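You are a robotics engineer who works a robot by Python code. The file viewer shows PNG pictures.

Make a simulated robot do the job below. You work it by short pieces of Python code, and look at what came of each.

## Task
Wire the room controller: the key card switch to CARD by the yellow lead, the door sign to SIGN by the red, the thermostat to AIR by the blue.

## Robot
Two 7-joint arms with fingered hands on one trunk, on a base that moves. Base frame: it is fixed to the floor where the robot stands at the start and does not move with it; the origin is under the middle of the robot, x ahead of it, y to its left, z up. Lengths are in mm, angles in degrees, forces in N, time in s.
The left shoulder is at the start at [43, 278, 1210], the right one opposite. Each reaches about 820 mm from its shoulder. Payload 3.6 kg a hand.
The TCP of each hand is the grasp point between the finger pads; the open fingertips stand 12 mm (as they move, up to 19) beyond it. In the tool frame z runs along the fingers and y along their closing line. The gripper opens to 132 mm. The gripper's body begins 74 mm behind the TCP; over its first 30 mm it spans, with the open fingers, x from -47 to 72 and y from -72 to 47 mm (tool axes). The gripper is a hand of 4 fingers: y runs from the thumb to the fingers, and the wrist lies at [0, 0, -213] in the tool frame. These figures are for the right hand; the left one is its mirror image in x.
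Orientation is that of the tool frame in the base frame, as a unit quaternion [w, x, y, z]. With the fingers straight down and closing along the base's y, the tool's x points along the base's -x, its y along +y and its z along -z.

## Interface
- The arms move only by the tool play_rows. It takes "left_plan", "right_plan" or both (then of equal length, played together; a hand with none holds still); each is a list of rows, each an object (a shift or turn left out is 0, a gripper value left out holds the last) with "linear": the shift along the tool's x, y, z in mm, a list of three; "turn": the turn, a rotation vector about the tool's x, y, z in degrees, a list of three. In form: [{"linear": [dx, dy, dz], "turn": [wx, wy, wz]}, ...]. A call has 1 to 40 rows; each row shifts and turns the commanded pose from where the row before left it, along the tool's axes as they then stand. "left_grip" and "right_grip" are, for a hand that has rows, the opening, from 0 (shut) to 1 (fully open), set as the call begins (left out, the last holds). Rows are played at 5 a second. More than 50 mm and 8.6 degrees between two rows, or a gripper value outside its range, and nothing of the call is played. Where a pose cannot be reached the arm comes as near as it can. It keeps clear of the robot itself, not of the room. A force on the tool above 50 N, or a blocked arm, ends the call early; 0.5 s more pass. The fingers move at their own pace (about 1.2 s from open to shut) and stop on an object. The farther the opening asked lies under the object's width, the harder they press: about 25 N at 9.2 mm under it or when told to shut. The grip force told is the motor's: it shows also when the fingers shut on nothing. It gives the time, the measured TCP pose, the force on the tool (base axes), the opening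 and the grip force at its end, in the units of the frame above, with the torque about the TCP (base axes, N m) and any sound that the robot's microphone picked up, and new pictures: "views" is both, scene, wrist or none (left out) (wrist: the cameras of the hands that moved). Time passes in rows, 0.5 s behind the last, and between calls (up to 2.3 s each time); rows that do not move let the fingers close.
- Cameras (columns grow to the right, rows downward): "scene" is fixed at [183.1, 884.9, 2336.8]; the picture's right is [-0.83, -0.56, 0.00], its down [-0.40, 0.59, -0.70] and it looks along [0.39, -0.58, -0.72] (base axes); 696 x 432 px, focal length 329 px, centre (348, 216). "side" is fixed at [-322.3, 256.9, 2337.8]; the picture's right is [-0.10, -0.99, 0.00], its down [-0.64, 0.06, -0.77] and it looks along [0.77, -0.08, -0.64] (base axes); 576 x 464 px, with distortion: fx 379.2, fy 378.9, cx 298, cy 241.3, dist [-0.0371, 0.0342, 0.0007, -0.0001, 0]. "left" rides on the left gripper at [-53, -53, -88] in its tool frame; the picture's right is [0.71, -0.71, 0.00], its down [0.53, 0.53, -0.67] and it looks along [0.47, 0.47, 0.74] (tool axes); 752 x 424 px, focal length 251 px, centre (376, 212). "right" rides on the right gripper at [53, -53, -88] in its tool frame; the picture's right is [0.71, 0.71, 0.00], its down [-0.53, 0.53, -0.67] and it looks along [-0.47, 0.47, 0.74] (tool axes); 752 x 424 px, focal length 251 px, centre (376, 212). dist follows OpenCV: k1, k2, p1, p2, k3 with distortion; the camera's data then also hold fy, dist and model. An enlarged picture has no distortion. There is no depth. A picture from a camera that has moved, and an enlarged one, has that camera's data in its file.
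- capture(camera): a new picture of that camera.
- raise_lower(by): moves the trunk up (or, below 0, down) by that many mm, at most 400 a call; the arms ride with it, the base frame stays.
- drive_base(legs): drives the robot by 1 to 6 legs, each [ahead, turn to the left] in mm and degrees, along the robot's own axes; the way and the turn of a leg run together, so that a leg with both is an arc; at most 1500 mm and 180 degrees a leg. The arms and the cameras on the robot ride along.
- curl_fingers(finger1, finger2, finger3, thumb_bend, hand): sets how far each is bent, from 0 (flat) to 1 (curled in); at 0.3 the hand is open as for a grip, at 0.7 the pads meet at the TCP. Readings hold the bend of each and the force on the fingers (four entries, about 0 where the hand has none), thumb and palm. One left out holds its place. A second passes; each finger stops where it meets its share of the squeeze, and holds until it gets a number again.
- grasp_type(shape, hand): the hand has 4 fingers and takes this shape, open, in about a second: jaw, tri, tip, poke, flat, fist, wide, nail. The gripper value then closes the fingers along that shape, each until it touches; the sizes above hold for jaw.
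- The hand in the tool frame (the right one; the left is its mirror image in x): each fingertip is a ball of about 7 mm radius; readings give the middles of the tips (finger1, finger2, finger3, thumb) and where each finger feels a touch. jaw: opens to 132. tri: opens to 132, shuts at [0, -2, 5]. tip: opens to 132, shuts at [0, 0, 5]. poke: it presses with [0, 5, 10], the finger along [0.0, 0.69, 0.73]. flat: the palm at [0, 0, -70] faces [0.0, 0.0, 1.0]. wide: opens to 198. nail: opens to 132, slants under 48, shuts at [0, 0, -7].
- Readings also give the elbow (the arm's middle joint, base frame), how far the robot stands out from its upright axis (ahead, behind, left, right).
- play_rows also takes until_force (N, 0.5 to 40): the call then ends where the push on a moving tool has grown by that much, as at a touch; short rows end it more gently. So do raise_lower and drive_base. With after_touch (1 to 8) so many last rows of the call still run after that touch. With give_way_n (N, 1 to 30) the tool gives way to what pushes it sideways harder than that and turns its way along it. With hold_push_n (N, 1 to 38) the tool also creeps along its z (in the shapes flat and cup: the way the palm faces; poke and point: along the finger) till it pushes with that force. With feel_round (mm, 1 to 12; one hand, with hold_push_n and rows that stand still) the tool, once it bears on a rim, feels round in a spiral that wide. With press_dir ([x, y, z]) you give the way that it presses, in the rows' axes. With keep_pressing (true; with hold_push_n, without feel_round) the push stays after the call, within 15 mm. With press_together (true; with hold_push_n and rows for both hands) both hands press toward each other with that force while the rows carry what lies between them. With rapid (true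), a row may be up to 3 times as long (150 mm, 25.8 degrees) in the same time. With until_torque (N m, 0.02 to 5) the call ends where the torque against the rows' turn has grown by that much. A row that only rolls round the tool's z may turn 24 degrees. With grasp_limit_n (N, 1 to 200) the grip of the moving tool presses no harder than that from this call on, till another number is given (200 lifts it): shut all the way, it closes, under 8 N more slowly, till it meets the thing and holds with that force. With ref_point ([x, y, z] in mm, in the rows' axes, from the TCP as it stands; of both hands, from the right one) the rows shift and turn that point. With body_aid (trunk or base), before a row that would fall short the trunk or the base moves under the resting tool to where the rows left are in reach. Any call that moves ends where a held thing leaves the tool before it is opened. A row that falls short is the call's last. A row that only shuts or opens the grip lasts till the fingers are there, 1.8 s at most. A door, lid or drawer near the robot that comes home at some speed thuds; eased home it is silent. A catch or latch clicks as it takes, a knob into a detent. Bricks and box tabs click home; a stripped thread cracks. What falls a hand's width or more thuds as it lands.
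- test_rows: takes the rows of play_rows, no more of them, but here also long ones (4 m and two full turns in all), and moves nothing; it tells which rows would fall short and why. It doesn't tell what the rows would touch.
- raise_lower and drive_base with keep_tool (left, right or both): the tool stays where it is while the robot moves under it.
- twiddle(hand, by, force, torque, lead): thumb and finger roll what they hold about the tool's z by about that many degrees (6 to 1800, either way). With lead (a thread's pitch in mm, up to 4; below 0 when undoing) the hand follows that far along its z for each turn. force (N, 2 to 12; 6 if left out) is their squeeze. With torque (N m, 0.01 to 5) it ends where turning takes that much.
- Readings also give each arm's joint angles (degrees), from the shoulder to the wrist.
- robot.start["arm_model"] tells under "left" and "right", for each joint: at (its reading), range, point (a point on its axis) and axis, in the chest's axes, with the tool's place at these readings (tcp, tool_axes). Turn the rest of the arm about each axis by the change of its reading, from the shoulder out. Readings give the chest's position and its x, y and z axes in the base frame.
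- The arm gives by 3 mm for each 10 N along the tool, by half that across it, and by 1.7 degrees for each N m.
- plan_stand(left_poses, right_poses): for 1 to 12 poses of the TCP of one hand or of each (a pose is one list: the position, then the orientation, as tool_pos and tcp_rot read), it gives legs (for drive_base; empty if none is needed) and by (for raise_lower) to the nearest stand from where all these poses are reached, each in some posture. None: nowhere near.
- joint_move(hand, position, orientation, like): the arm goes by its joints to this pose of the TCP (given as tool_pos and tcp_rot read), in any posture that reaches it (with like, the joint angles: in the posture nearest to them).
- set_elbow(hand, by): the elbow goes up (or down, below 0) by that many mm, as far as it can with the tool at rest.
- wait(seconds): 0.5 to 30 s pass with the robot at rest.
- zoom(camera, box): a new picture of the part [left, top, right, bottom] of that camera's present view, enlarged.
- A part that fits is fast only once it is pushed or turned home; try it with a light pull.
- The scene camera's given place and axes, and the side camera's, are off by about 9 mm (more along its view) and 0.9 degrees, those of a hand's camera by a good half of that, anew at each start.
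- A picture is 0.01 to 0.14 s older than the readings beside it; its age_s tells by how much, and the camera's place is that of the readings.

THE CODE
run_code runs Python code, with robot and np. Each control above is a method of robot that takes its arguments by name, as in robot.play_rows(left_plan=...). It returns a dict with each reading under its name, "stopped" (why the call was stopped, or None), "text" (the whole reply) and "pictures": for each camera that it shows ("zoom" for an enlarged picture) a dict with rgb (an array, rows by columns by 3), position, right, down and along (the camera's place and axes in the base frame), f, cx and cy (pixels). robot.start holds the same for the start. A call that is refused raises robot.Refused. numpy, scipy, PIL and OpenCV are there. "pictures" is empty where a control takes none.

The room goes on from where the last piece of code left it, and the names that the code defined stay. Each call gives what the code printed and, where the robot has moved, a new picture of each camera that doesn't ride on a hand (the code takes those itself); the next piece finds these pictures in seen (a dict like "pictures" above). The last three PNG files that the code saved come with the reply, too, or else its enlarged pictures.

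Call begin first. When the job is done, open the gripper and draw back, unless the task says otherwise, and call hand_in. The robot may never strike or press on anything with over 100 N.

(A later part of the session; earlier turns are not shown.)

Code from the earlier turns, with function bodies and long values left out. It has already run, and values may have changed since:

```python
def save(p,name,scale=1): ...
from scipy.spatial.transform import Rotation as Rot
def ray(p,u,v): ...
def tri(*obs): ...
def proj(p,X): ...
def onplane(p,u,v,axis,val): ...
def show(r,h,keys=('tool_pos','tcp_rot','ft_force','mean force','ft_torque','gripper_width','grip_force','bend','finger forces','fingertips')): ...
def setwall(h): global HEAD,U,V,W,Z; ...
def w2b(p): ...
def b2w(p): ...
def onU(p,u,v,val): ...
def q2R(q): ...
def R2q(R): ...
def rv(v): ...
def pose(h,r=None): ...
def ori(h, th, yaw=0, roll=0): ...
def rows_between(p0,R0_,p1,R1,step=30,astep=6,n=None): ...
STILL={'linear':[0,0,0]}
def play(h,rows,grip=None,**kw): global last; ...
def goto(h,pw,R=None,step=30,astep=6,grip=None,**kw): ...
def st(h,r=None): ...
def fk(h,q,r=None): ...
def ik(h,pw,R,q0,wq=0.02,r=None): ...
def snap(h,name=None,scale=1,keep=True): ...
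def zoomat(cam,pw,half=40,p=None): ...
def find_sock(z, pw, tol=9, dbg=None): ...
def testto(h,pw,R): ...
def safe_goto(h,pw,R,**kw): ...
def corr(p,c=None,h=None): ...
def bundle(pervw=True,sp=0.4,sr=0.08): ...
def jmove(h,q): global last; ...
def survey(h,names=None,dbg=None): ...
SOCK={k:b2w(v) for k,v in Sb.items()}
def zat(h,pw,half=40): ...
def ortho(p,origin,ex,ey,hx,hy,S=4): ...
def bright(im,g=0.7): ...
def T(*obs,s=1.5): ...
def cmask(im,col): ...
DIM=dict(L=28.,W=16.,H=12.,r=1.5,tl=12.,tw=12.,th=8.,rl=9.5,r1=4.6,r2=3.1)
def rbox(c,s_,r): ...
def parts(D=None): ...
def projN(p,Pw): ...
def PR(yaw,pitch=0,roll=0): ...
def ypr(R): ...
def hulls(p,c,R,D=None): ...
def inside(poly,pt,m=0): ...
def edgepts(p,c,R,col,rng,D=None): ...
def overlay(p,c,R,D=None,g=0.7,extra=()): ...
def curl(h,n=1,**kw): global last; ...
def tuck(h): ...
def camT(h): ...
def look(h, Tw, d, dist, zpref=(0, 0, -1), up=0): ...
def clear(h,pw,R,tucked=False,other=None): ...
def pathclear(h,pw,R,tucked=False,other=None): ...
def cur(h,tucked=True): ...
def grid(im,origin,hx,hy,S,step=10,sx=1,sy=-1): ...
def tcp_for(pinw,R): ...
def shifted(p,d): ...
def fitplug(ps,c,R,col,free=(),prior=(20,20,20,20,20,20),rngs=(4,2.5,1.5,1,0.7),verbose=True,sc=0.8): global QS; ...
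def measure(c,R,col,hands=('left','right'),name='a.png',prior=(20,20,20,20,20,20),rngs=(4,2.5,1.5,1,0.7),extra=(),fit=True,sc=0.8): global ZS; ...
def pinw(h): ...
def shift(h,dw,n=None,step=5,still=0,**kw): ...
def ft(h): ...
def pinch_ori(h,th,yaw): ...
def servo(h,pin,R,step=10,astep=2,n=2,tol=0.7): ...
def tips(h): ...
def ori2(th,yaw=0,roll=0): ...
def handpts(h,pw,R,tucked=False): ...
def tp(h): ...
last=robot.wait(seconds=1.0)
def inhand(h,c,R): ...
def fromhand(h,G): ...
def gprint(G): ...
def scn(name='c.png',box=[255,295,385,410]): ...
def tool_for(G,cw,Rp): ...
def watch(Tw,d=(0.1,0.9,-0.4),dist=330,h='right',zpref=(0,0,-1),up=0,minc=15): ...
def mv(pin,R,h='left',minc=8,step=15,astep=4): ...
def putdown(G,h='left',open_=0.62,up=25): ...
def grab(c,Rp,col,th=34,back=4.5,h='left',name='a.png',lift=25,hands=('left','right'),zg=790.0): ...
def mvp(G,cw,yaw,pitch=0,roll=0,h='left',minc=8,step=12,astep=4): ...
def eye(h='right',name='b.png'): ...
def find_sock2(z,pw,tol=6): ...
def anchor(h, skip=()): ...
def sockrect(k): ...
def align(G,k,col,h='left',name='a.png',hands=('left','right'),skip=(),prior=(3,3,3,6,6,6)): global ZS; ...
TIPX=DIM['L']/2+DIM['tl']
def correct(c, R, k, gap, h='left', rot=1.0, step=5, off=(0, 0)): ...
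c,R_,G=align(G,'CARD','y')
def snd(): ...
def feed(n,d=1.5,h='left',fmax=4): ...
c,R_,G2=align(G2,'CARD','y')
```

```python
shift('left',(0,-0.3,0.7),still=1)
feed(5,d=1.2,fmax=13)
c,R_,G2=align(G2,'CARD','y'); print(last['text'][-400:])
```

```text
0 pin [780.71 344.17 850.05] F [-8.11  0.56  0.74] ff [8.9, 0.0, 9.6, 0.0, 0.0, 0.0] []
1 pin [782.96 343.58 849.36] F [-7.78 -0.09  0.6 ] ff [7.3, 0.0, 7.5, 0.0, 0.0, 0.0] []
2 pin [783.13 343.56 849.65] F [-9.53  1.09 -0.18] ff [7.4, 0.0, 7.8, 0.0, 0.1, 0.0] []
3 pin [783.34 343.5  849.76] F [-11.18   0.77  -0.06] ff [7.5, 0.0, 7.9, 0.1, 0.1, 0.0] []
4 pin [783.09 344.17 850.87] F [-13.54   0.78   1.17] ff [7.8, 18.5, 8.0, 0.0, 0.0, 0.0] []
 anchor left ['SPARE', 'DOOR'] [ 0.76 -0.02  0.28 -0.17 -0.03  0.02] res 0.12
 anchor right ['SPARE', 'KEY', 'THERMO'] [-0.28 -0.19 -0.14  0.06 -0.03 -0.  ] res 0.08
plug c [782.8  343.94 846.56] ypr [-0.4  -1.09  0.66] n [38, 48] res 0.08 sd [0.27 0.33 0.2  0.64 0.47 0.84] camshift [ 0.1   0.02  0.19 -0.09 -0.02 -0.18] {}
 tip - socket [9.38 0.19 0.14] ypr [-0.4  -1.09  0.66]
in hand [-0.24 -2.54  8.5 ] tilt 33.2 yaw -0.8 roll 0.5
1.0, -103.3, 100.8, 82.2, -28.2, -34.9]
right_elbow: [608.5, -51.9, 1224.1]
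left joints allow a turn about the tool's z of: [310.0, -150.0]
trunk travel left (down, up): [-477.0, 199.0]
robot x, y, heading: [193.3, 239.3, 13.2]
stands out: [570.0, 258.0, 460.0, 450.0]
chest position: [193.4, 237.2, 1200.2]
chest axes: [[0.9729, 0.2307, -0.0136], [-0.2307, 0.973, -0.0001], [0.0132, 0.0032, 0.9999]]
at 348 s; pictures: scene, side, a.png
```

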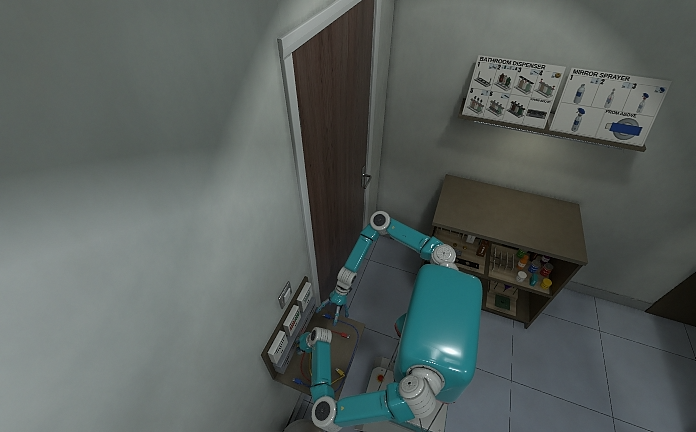

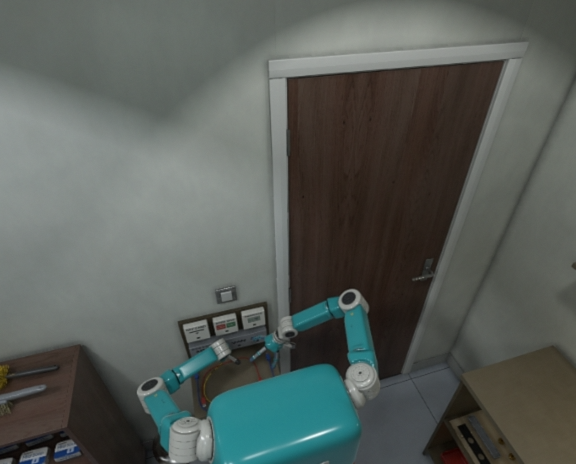

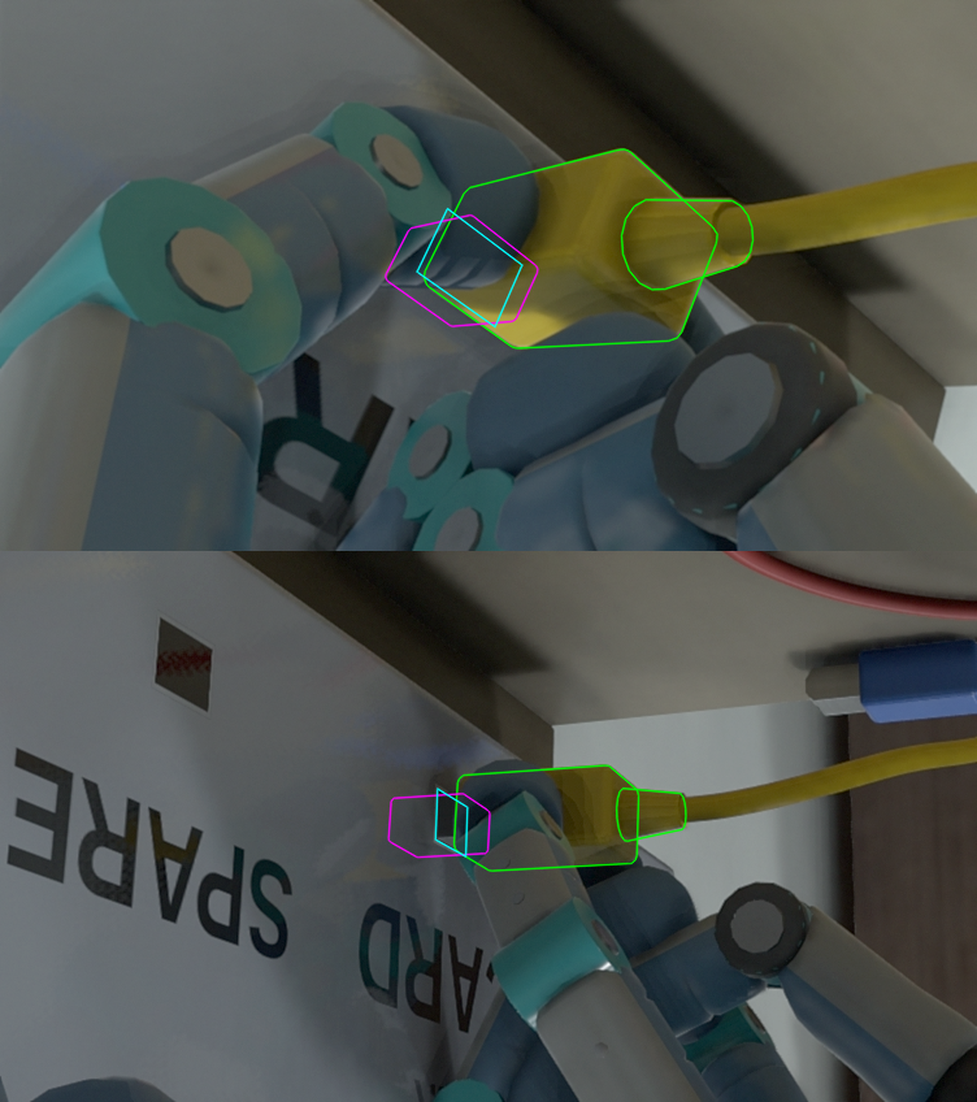

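```python
shift('left',(-4,0,0),n=2,still=3); tp('left')
curl('left',1,finger1=0.62,finger3=0.62); tp('left')
c,R_,G2=align(G2,'CARD','y',name=None)
pin=np.array([c[0]-DIM['L']/2-9,SOCK['CARD'][1],SOCK['CARD'][2]+0.5])
servo('left',[pin[0],pin[1],pinw('left')[2]],ori2(36,0),step=4,astep=1); servo('left',pin,ori2(36,0),step=2); tp('left')
c,R_,G2=align(inhand('left',c,R_),'CARD','y')
```

```text
pin [782.1  343.97 850.35] F [-4.85 -0.59 -1.06] f1 [-12.4, 0.0, 3.7] f3 [10.2, -0.2, 3.6] ff [7.9, 0.0, 7.4, 0.0, 0.1, 0.0] [[-8.0, -0.3, 3.3], None, [7.7, 0.3, 3.7], None]
pin [782.56 344.09 850.47] F [-4.49 -0.67 -1.11] f1 [-20.9, -0.1, 4.4] f3 [20.6, 0.1, 5.2] ff [0.1, 0.0, 0.0, 0.0, 0.0, 0.1] None
 anchor left ['SPARE', 'DOOR'] [ 0.85 -0.09  0.35 -0.17 -0.03  0.01] res 0.12
 anchor right ['SPARE', 'KEY', 'THERMO'] [-0.29  0.    0.14  0.04 -0.12 -0.06] res 0.18
plug c [782.94 344.42 846.47] ypr [ 0.05 -1.24  0.13] n [61, 46] res 0.07 sd [0.26 0.3  0.19 0.62 0.43 0.52] camshift [ 0.04  0.04  0.18 -0.04 -0.05 -0.18] {}
 tip - socket [ 9.51  0.88 -0.02] ypr [ 0.05 -1.24  0.13]
in hand [ 0.3  -1.81  8.59] tilt 33.4 yaw -0.4 roll -0.2
pin [760.6  343.96 850.03] want [759.86 343.57 850.47]
pin [759.57 344.73 846.96] want [759.86 343.57 846.4 ]
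pin [759.57 344.73 846.96] F [-0.07 -0.14 -0.14] f1 [-20.3, 0.1, 4.9] f3 [20.0, -0.7, 4.5] ff [0.1, 0.0, 0.0, 0.1, 0.0, 0.0] None
 anchor left ['SPARE', 'DOOR'] [ 1.37 -0.78 -0.17 -0.08  0.01 -0.02] res 0.07
 anchor right ['SPARE', 'AIR', 'KEY', 'THERMO'] [-0.09  0.    0.32  0.02 -0.07 -0.02] res 0.26
plug c [782.01 343.8  846.75] ypr [-0.31 -1.31 -0.31] n [60, 70] res 0.03 sd [0.3  0.31 0.18 0.37 0.24 0.48] camshift [-0.08  0.06  0.04  0.08 -0.05 -0.04] {}
 tip - socket [8.59 0.09 0.23] ypr [-0.31 -1.31 -0.31]
in hand [-1.   18.03 18.37] tilt 37.4 yaw -0.5 roll -0.3
at 355 s; pictures: scene, side, a.png
```

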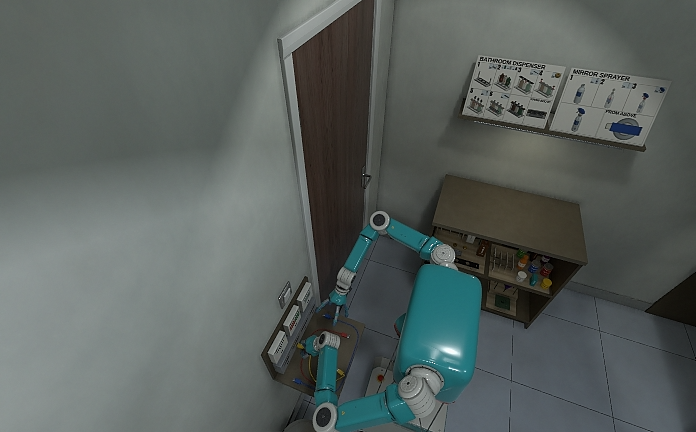

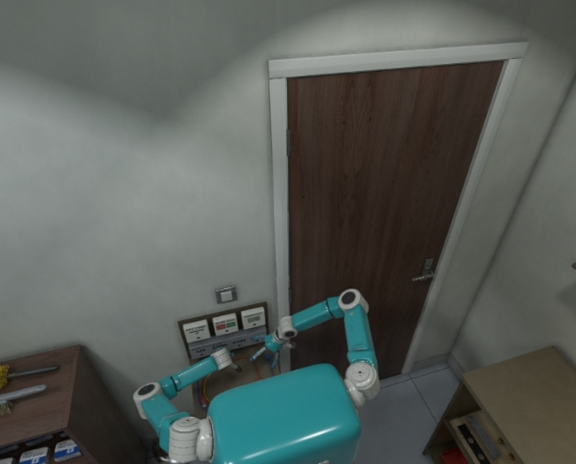

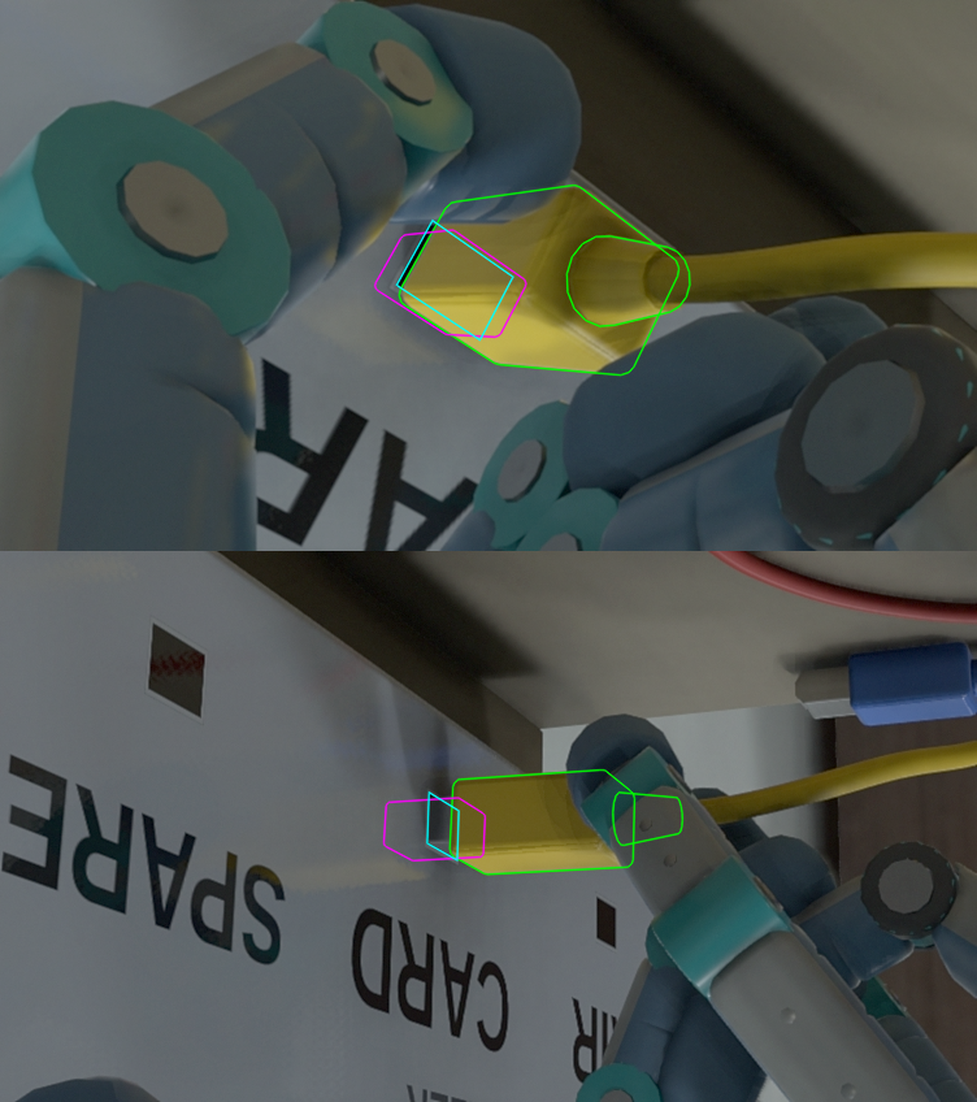

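```python
shift('left',(-1.5,-0.4,-0.3),still=2)
curl('left',1,finger1=0.66,finger3=0.66); tp('left')
curl('left',1,finger1=0.70,finger3=0.70); tp('left')
feed(9,d=1.2,fmax=16); tp('left')
c,R_,G2=align(inhand('left',c+[2,0,0],R_),'CARD','y')
```

```text
pin [759.83 342.63 846.56] F [-0.15  0.11  0.27] f1 [-13.6, -0.3, 4.9] f3 [13.2, 0.1, 4.5] ff [0.1, 0.0, 0.0, 0.0, 0.1, 0.0] None
pin [759.81 342.53 846.96] F [-0.2   0.12 -0.03] f1 [-6.1, -0.9, 6.6] f3 [8.3, -0.5, 6.0] ff [3.3, 0.1, 4.0, 0.1, 0.0, 0.0] [[-2.8, 1.7, 5.2], None, [2.9, 1.6, 4.6], None]
0 pin [760.26 343.67 846.16] F [-2.22  0.18  0.07] ff [4.1, 0.0, 4.7, 0.0, 0.0, 0.0] []
1 pin [759.99 343.42 846.65] F [-4.95  0.6  -0.91] ff [2.4, 0.1, 7.5, 0.1, 0.0, 0.0] []
2 pin [760.01 343.52 846.45] F [-7.12  1.07  0.1 ] ff [2.8, 0.0, 8.3, 0.0, 0.0, 0.1] []
3 pin [760.53 342.57 846.35] F [-7.12 -0.45 -1.25] ff [4.0, 0.0, 7.6, 0.1, 0.1, 0.0] []
4 pin [760.93 344.54 846.44] F [-10.3    1.01  -1.11] ff [1.7, 0.1, 8.8, 0.0, 0.1, 0.0] []
5 pin [761.64 343.57 846.64] F [-9.51  1.1  -0.99] ff [2.2, 0.1, 11.0, 0.0, 0.1, 0.0] []
6 pin [762.62 343.37 845.54] F [-9.78  1.54 -0.2 ] ff [1.7, 0.0, 10.5, 0.0, 0.0, 0.0] ['heard: snap']
7 pin [763.54 343.37 845.84] F [-10.63   2.47  -0.18] ff [2.3, 0.0, 12.5, 0.0, 0.0, 0.0] []
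8 pin [763.54 343.37 845.74] F [-10.89   2.5    0.02] ff [2.3, 0.0, 12.5, 0.0, 0.0, 0.0] []
pin [763.54 343.37 845.74] F [-10.89   2.5    0.02] f1 [-10.0, -0.1, 7.6] f3 [5.0, 0.0, 6.2] ff [2.3, 0.0, 12.5, 0.0, 0.0, 0.0] [[-6.2, 1.7, 7.4], None, [3.1, 3.4, 11.6], None]
 anchor left ['SPARE', 'DOOR'] [ 0.93  0.22  0.14 -0.15 -0.01  0.02] res 0.1
 anchor right ['SPARE', 'AIR', 'KEY', 'THERMO'] [-0.11 -0.07  0.88  0.02 -0.03  0.05] res 0.22
plug c [785.67 341.62 846.51] ypr [ 2.51 -0.04 -0.43] n [24, 74] res 0.02 sd [0.36 0.44 0.22 0.44 0.34 0.95] camshift [-0.03  0.01 -0.02  0.02 -0.01  0.02] {}
 tip - socket [12.22 -0.76  0.59] ypr [ 2.51 -0.04 -0.43]
in hand [-1.87 18.41 17.28] tilt 35.7 yaw 2.2 roll -0.5
at 370 s; pictures: scene, side, a.png
```

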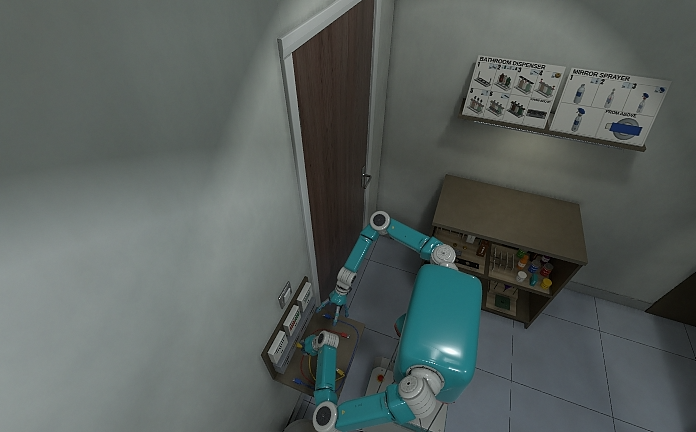

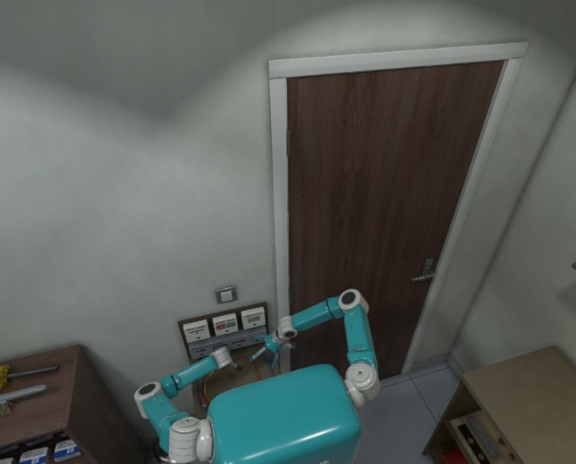

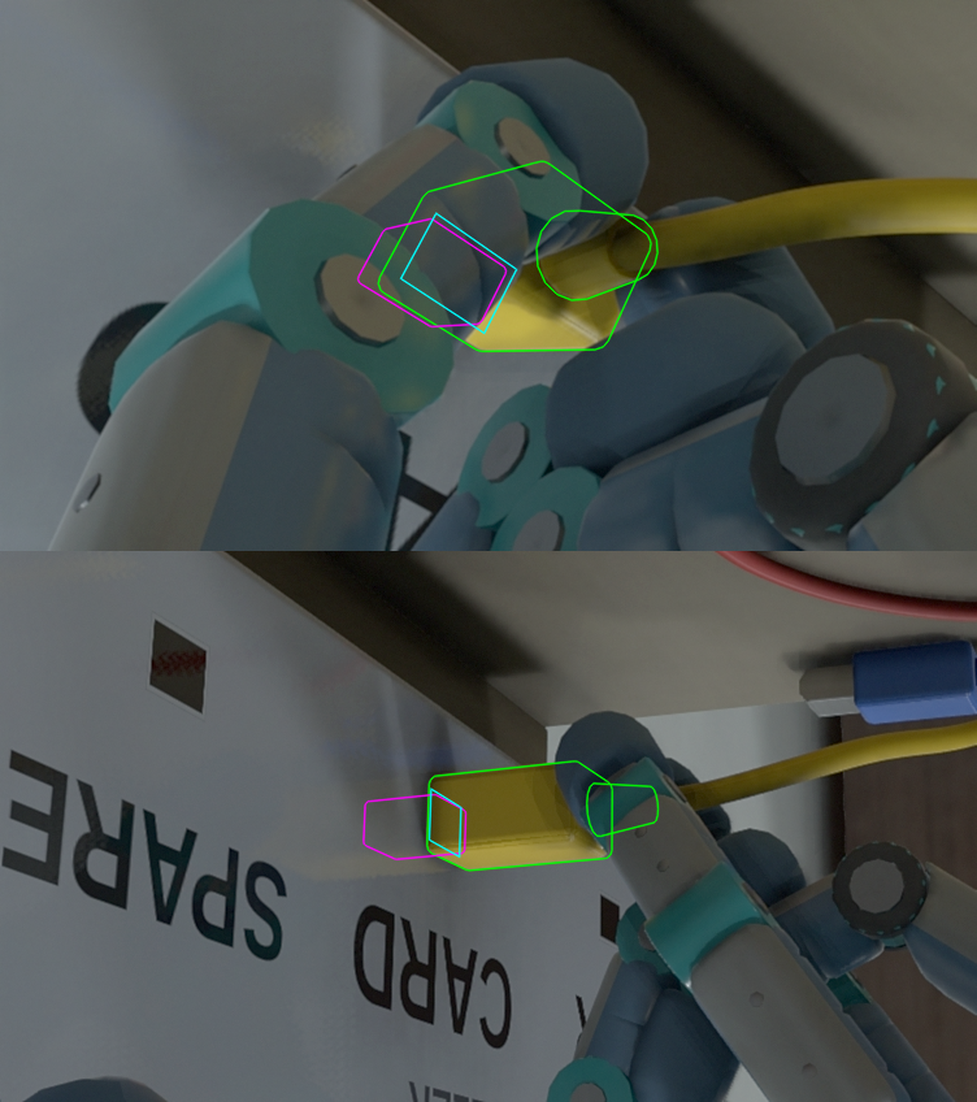

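```python
shift('left',(-5,0,0),n=3,still=2); tp('left')
curl('left',1,finger1=0.6,finger3=0.6); tp('left')
c,R_,G2=align(inhand('left',c,PR(0)),'CARD','y')
```

```text
pin [762.75 344.37 846.25] F [-4.95  2.36  0.02] f1 [-10.0, -0.1, 7.6] f3 [5.0, 0.0, 6.2] ff [2.0, 0.0, 7.6, 0.0, 0.1, 0.0] [[-5.9, 2.4, 6.7], None, [3.2, 2.9, 9.2], None]
pin [765.37 342.17 847.57] F [-2.04  0.73 -0.19] f1 [-24.0, 0.2, 7.8] f3 [23.2, 0.0, 5.9] ff [0.0, 0.1, 0.0, 0.0, 0.0, 0.0] None
 anchor left ['SPARE', 'DOOR'] [ 0.28  0.06  0.12 -0.21 -0.02  0.02] res 0.14
 anchor right ['SPARE', 'KEY', 'THERMO'] [ 0.09  1.27  0.02  0.01 -0.15 -0.06] res 0.2
plug c [786.46 343.73 846.43] ypr [ 0.31 -0.85  0.7 ] n [70, 60] res 0.03 sd [0.29 0.3  0.18 0.41 0.26 0.44] camshift [-0.16  0.06  0.01  0.15 -0.07 -0.01] {}
 tip - socket [13.04  0.32  0.13] ypr [ 0.31 -0.85  0.7 ]
in hand [ 1.5  16.33 18.4 ] tilt 37.1 yaw 0.1 roll 0.6
at 372 s; pictures: scene, side, a.png
```

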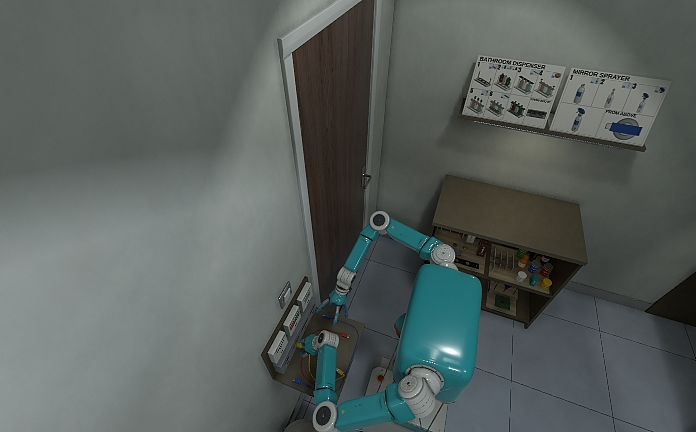

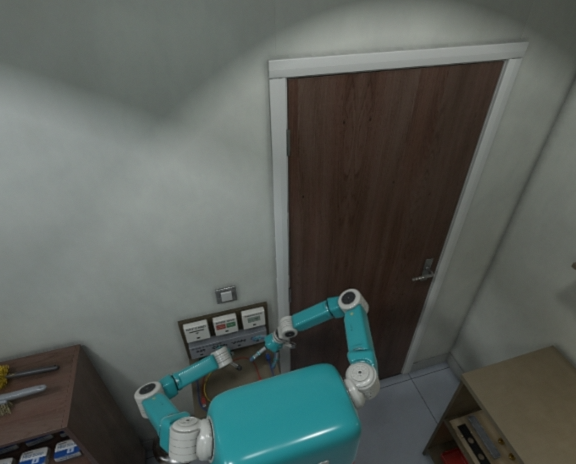

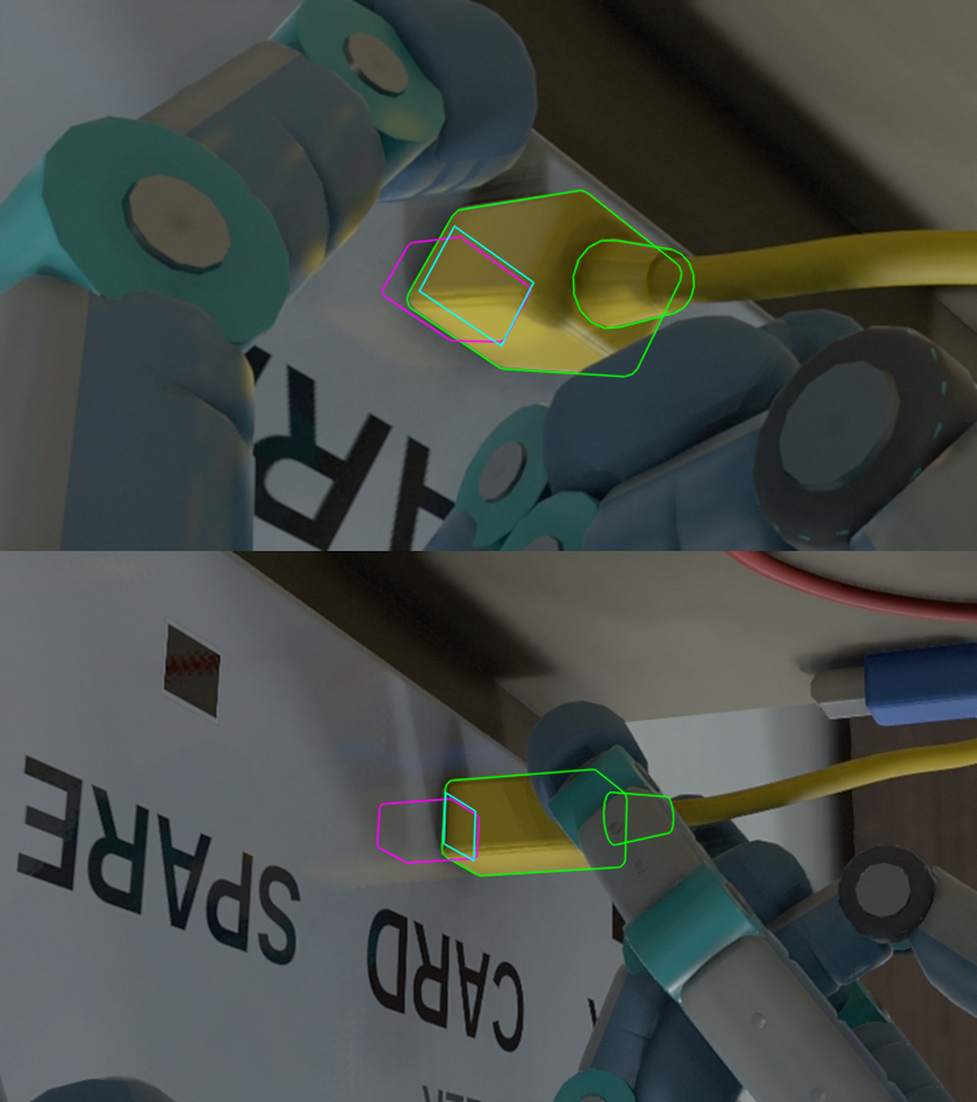

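```python
shift('left',(-10,0,30),step=6); shift('left',(-50,0,60),step=15)
watch((690,300,800),d=(0.2,0.6,-0.78),dist=430,zpref=(0,-0.2,-1))
mv((690,470,1000),ori2(20,0))
def top(h='right',name='a.png',z=784,S=3):
    p=corr(snap(h,keep=False)); c0=np.array([700,300,z])
    zz=zoomat(h,c0,150,p); zz=corr(zz)
    im=bright(ortho(zz,c0,(0,-1,0),(-1,0,0),215,160,S),0.75); im0=bright(ortho(p,c0,(0,-1,0),(-1,0,0),215,160,S),0.75)
    m=(im.sum(2)==0); im[m]=im0[m]
    save(grid(im,(300,700),215,160,S,20,sx=-1,sy=-1),name)
top(); eye(); scn()
```

```text
watch [ 625.55  117.1  1036.15] {'ctrl': 32, 'dev': 43, 'other': 49}
right t 378.0 w [ 625.45  117.   1035.1 ] z [ 0.04 -0.06 -1.  ] x [-0.87 -0.49 -0.  ] F [ 0.    0.01 -0.03] J [ 114.   40. -101.  110.  109.  -68.  -34.] elb [ 563. -131. 1360.]
{'other': 77, 'ctrl': 94, 'dev': 97} left t 380.5 w [ 687.73  469.27 1005.9 ] z [ 0.34 -0.   -0.94] x [0. 1. 0.] F [0.39 1.35 0.2 ] J [ 56.  64. -47. 122.  67. -90.  62.] elb [ 467.  716. 1159.]
at 380 s; pictures: scene, side, a.png, b.png, c.png
```

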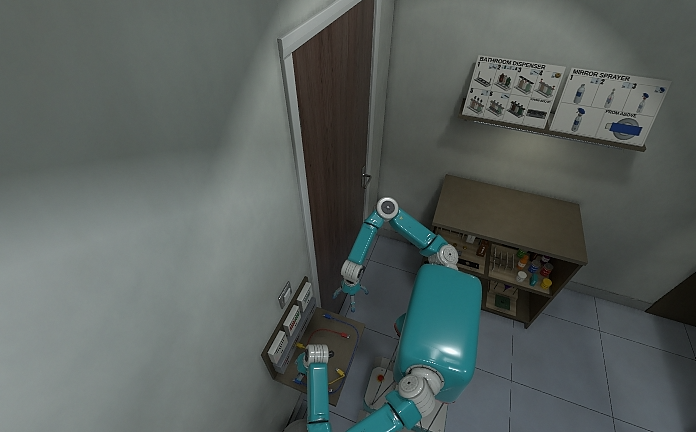

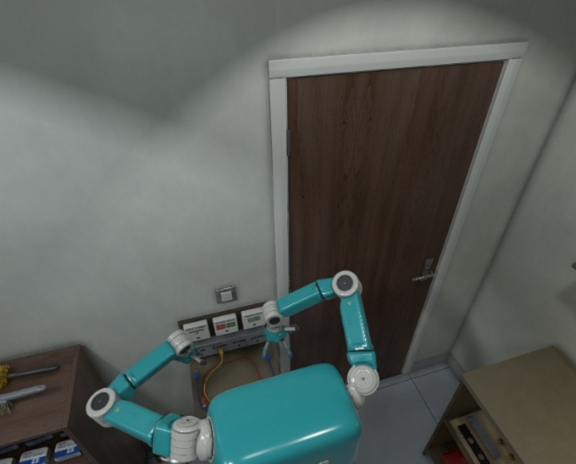

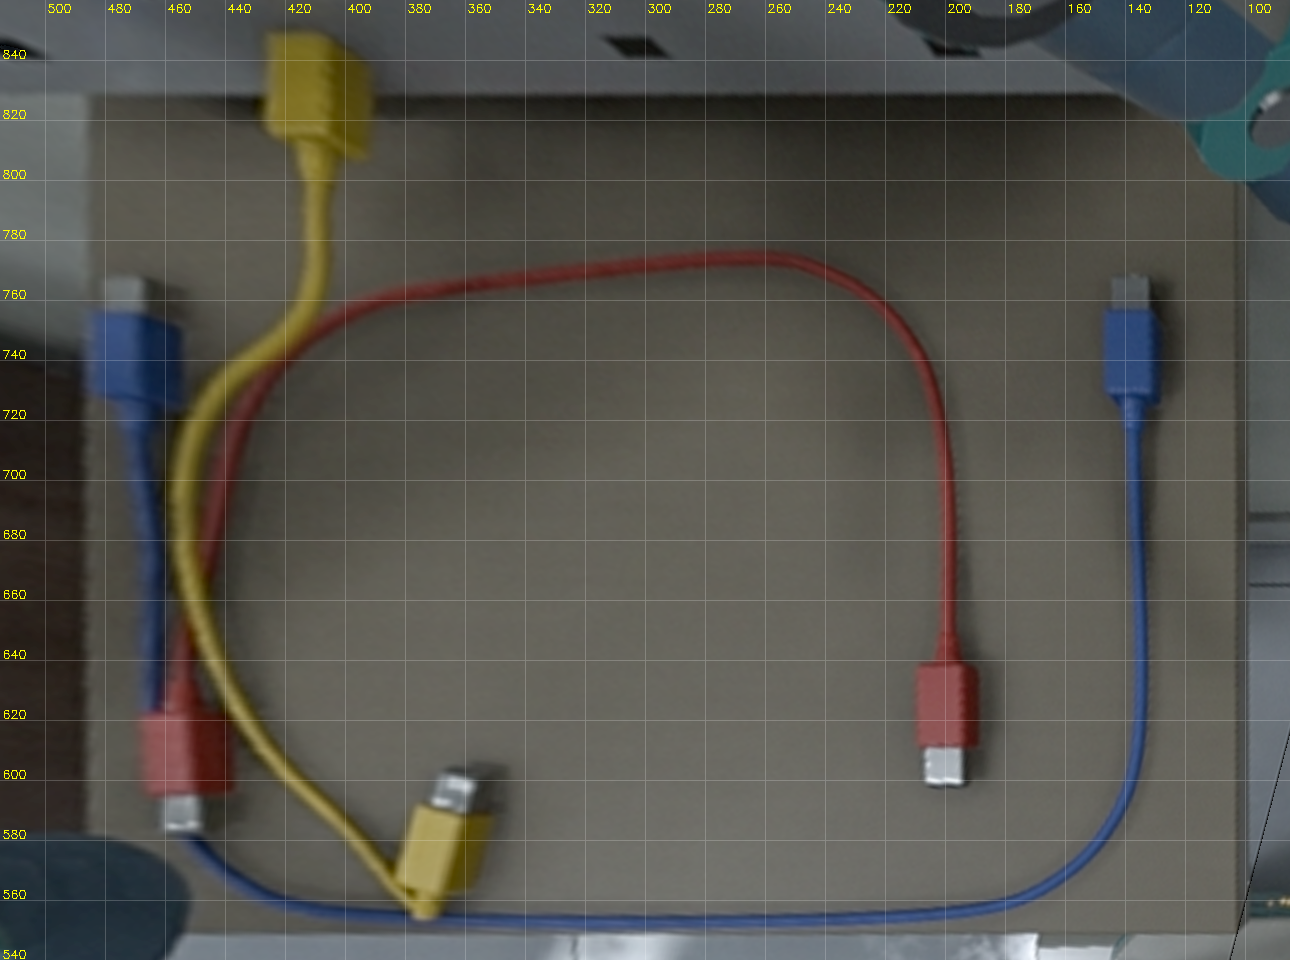

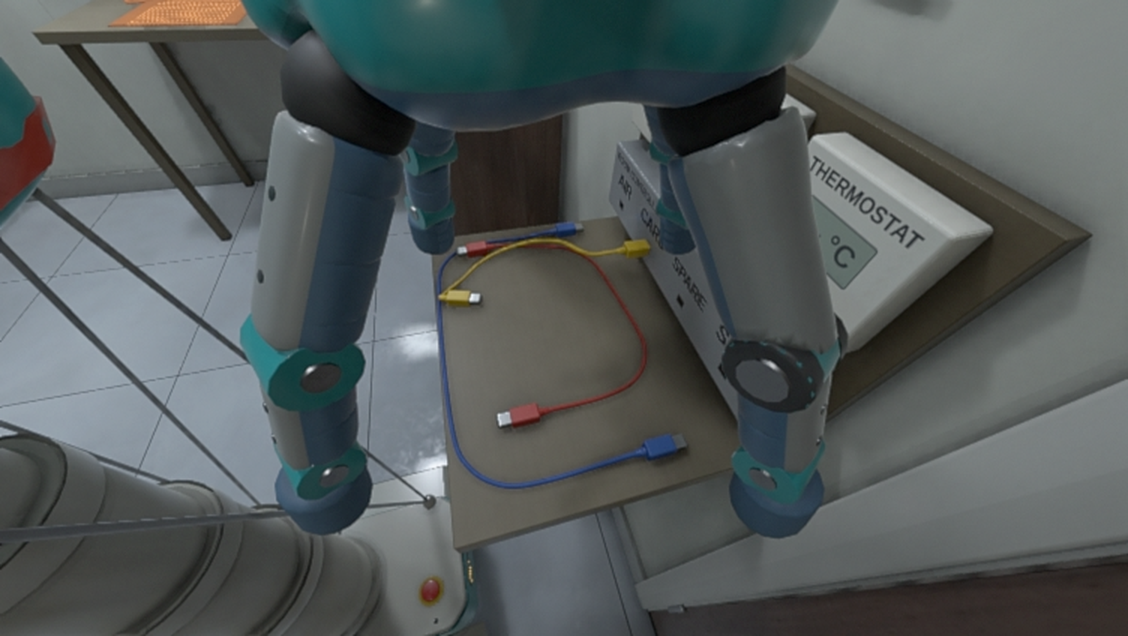

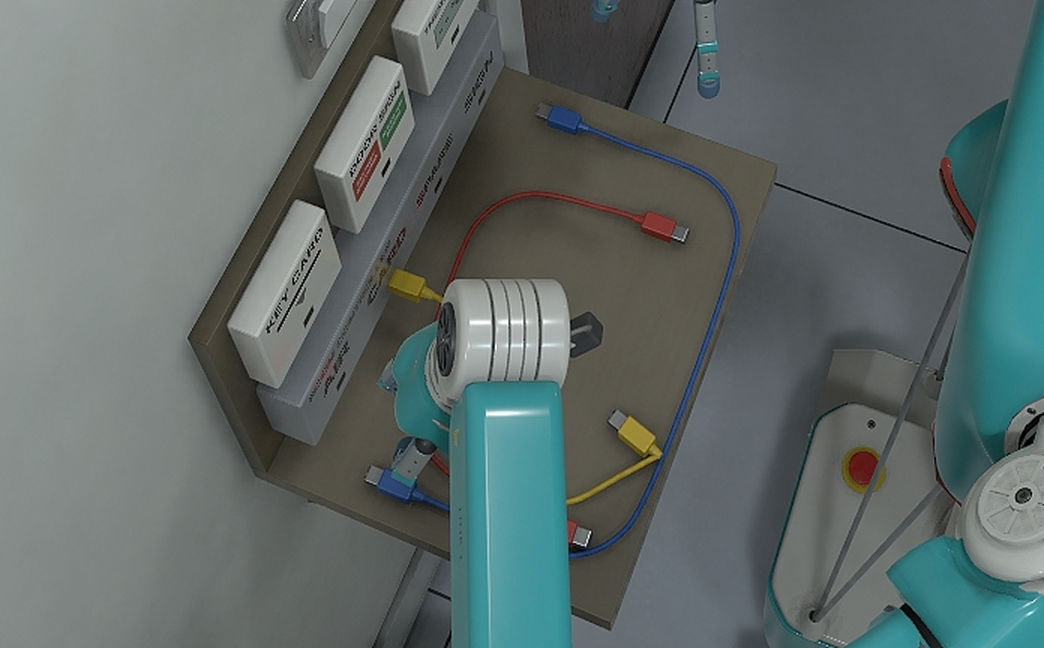

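```python
watch((600,367,800),d=(0.0,0.8,-0.6),dist=300,zpref=(0,0,-1))
cYL,RYL=measure((577,364,786),PR(-15),'y',hands=('right',),prior=(9,9,0.5,3,3,20),rngs=(6,4,2.5,1.5,1,0.7))
save(bright(np.rot90(zat('right',(640,420,800),80)['rgb'],2)),'b.png',1.5)
for th in (34,40):
    print(th,testto('left',tcp_for((572,366,800),ori2(th,-15)),ori2(th,-15))['text'][:300])
```

```text
watch [596.55 225.6  904.04] {'shelf': 101, 'dev': 116, 'ctrl': 138}
right t 383.0 w [599.68 224.66 904.5 ] z [-0.    0.19 -0.98] x [-0.71 -0.69 -0.13] F [-0.31  0.15 -0.11] J [ 100.   24. -102.  103.   94.  -49.  -37.] elb [ 599.  -69. 1259.]
plug c [577.01 367.73 786.25] ypr [-16.66  -0.08   5.08] n [79] res 0.05 sd [0.81 1.08 0.46 2.16 1.46 1.5 ] camshift [-0.   -0.03 -0.63] {}
34 every row is in reach
left fingertips at the last pose, as now bent (base frame): [[482.0, 457.0, 798.0], [462.0, 481.0, 816.0], [485.0, 503.0, 798.0], [477.0, 480.0, 846.0]]
40 every row is in reach
left fingertips at the last pose, as now bent (base frame): [[482.0, 457.0, 798.0], [460.0, 481.0, 814.0], [484.0, 503.0, 798.0], [472.0, 480.0, 845.0]]
at 383 s; pictures: scene, side, a.png, b.png
```

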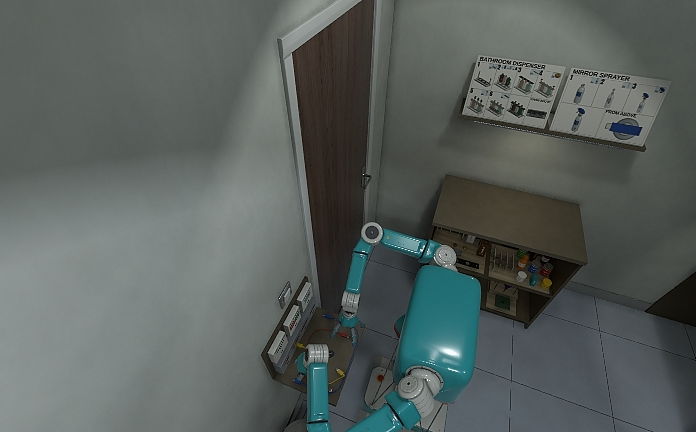

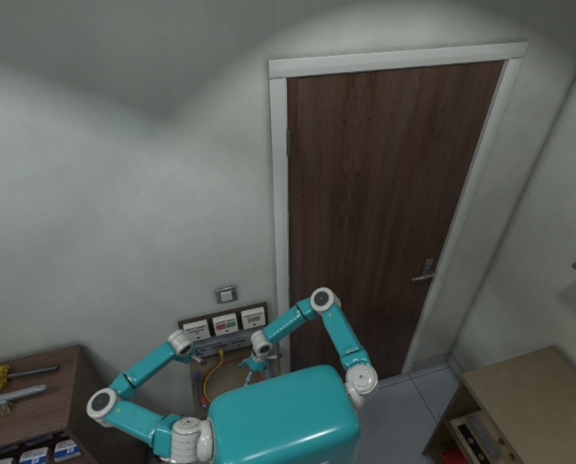

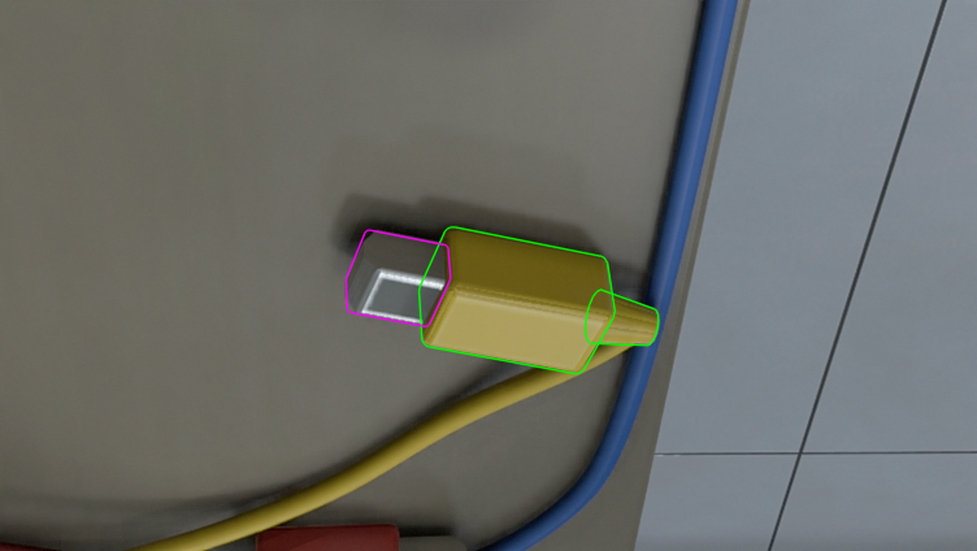

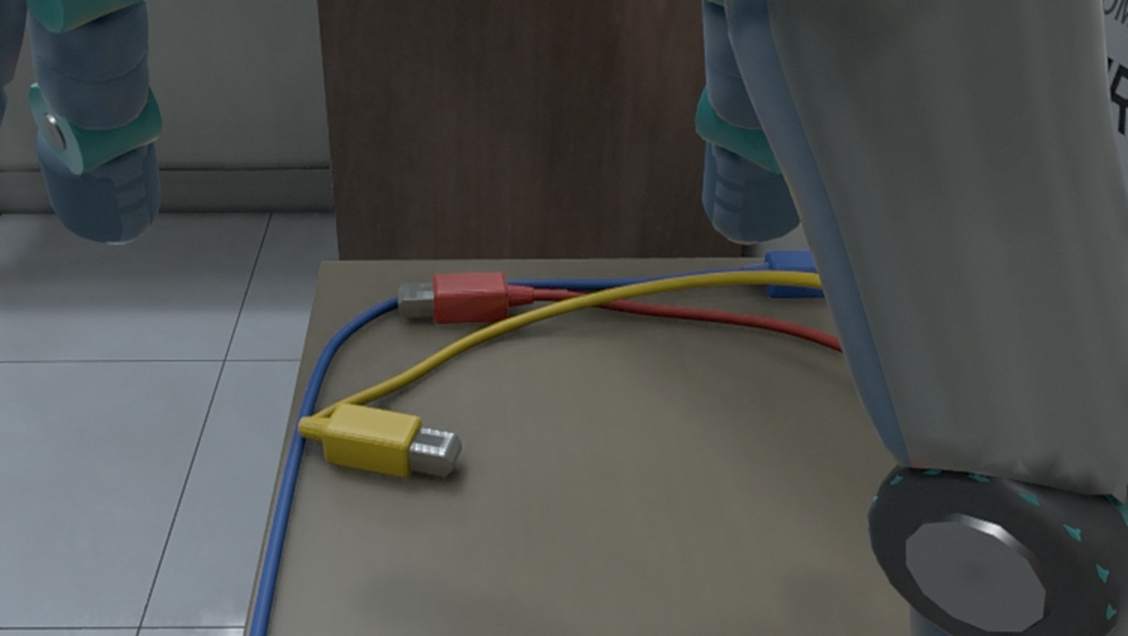

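```python
watch((600,350,800),d=(0.0,0.85,-0.52),dist=370,zpref=(0,0,-1))
yaw=ypr(RYL)[0]; tgt=cYL+PR(yaw)[:,0]*4
mv([600,400,900],ori2(25,yaw)); mv([tgt[0],tgt[1],850],ori2(28,yaw)); mv([tgt[0],tgt[1],815],ori2(28,yaw)); play('left',[STILL]*2)
cYL,RYL=measure(cYL,PR(yaw),'y',prior=(9,9,1,3,3,20),name='b.png'); eye(name='c.png')
```

```text
watch [596.55 139.71 926.77] {'shelf': 102, 'ctrl': 140, 'other': 141}
right t 385.0 w [594.05 140.89 925.9 ] z [ 0.    0.29 -0.96] x [-0.71 -0.67 -0.2 ] F [-0.28  0.41 -0.04] J [  99.   42. -105.  119.   88.  -43.  -39.] elb [ 581. -171. 1278.]
{'dev': 101, 'shelf': 113, 'board': 123} left t 387.8 w [598.73 402.59 902.4 ] z [ 0.41 -0.12 -0.91] x [ 0.29  0.96 -0.  ] F [-0.24 -0.15 -0.8 ] J [ 42.  59. -58. 139.  42. -84.  65.] elb [ 440.  709. 1087.]
{'shelf': 63, 'other': 128, 'ctrl': 184} left t 389.3 w [577.49 368.27 857.1 ] z [ 0.44 -0.13 -0.89] x [ 0.28  0.96 -0.  ] F [0.  0.  0.4] J [ 37.  50. -66. 137.  27. -86.  68.] elb [ 437.  681. 1036.]
{'shelf': 28, 'other': 127, 'ctrl': 201} left t 390.4 w [579.44 368.77 817.3 ] z [ 0.45 -0.14 -0.88] x [0.29 0.96 0.  ] F [ 0.74 -0.36 -0.5 ] J [ 34.  49. -69. 132.  21. -80.  68.] elb [ 422.  680. 1020.]
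plug c [577.73 368.   785.69] ypr [-16.93   0.31  -0.55] n [95, 66] res 0.05 sd [0.59 0.69 0.54 0.71 0.39 0.39] camshift [ 0.89  0.43  0.32 -0.9  -0.43  0.04] {}
at 391 s; pictures: scene, side, b.png, c.png
```

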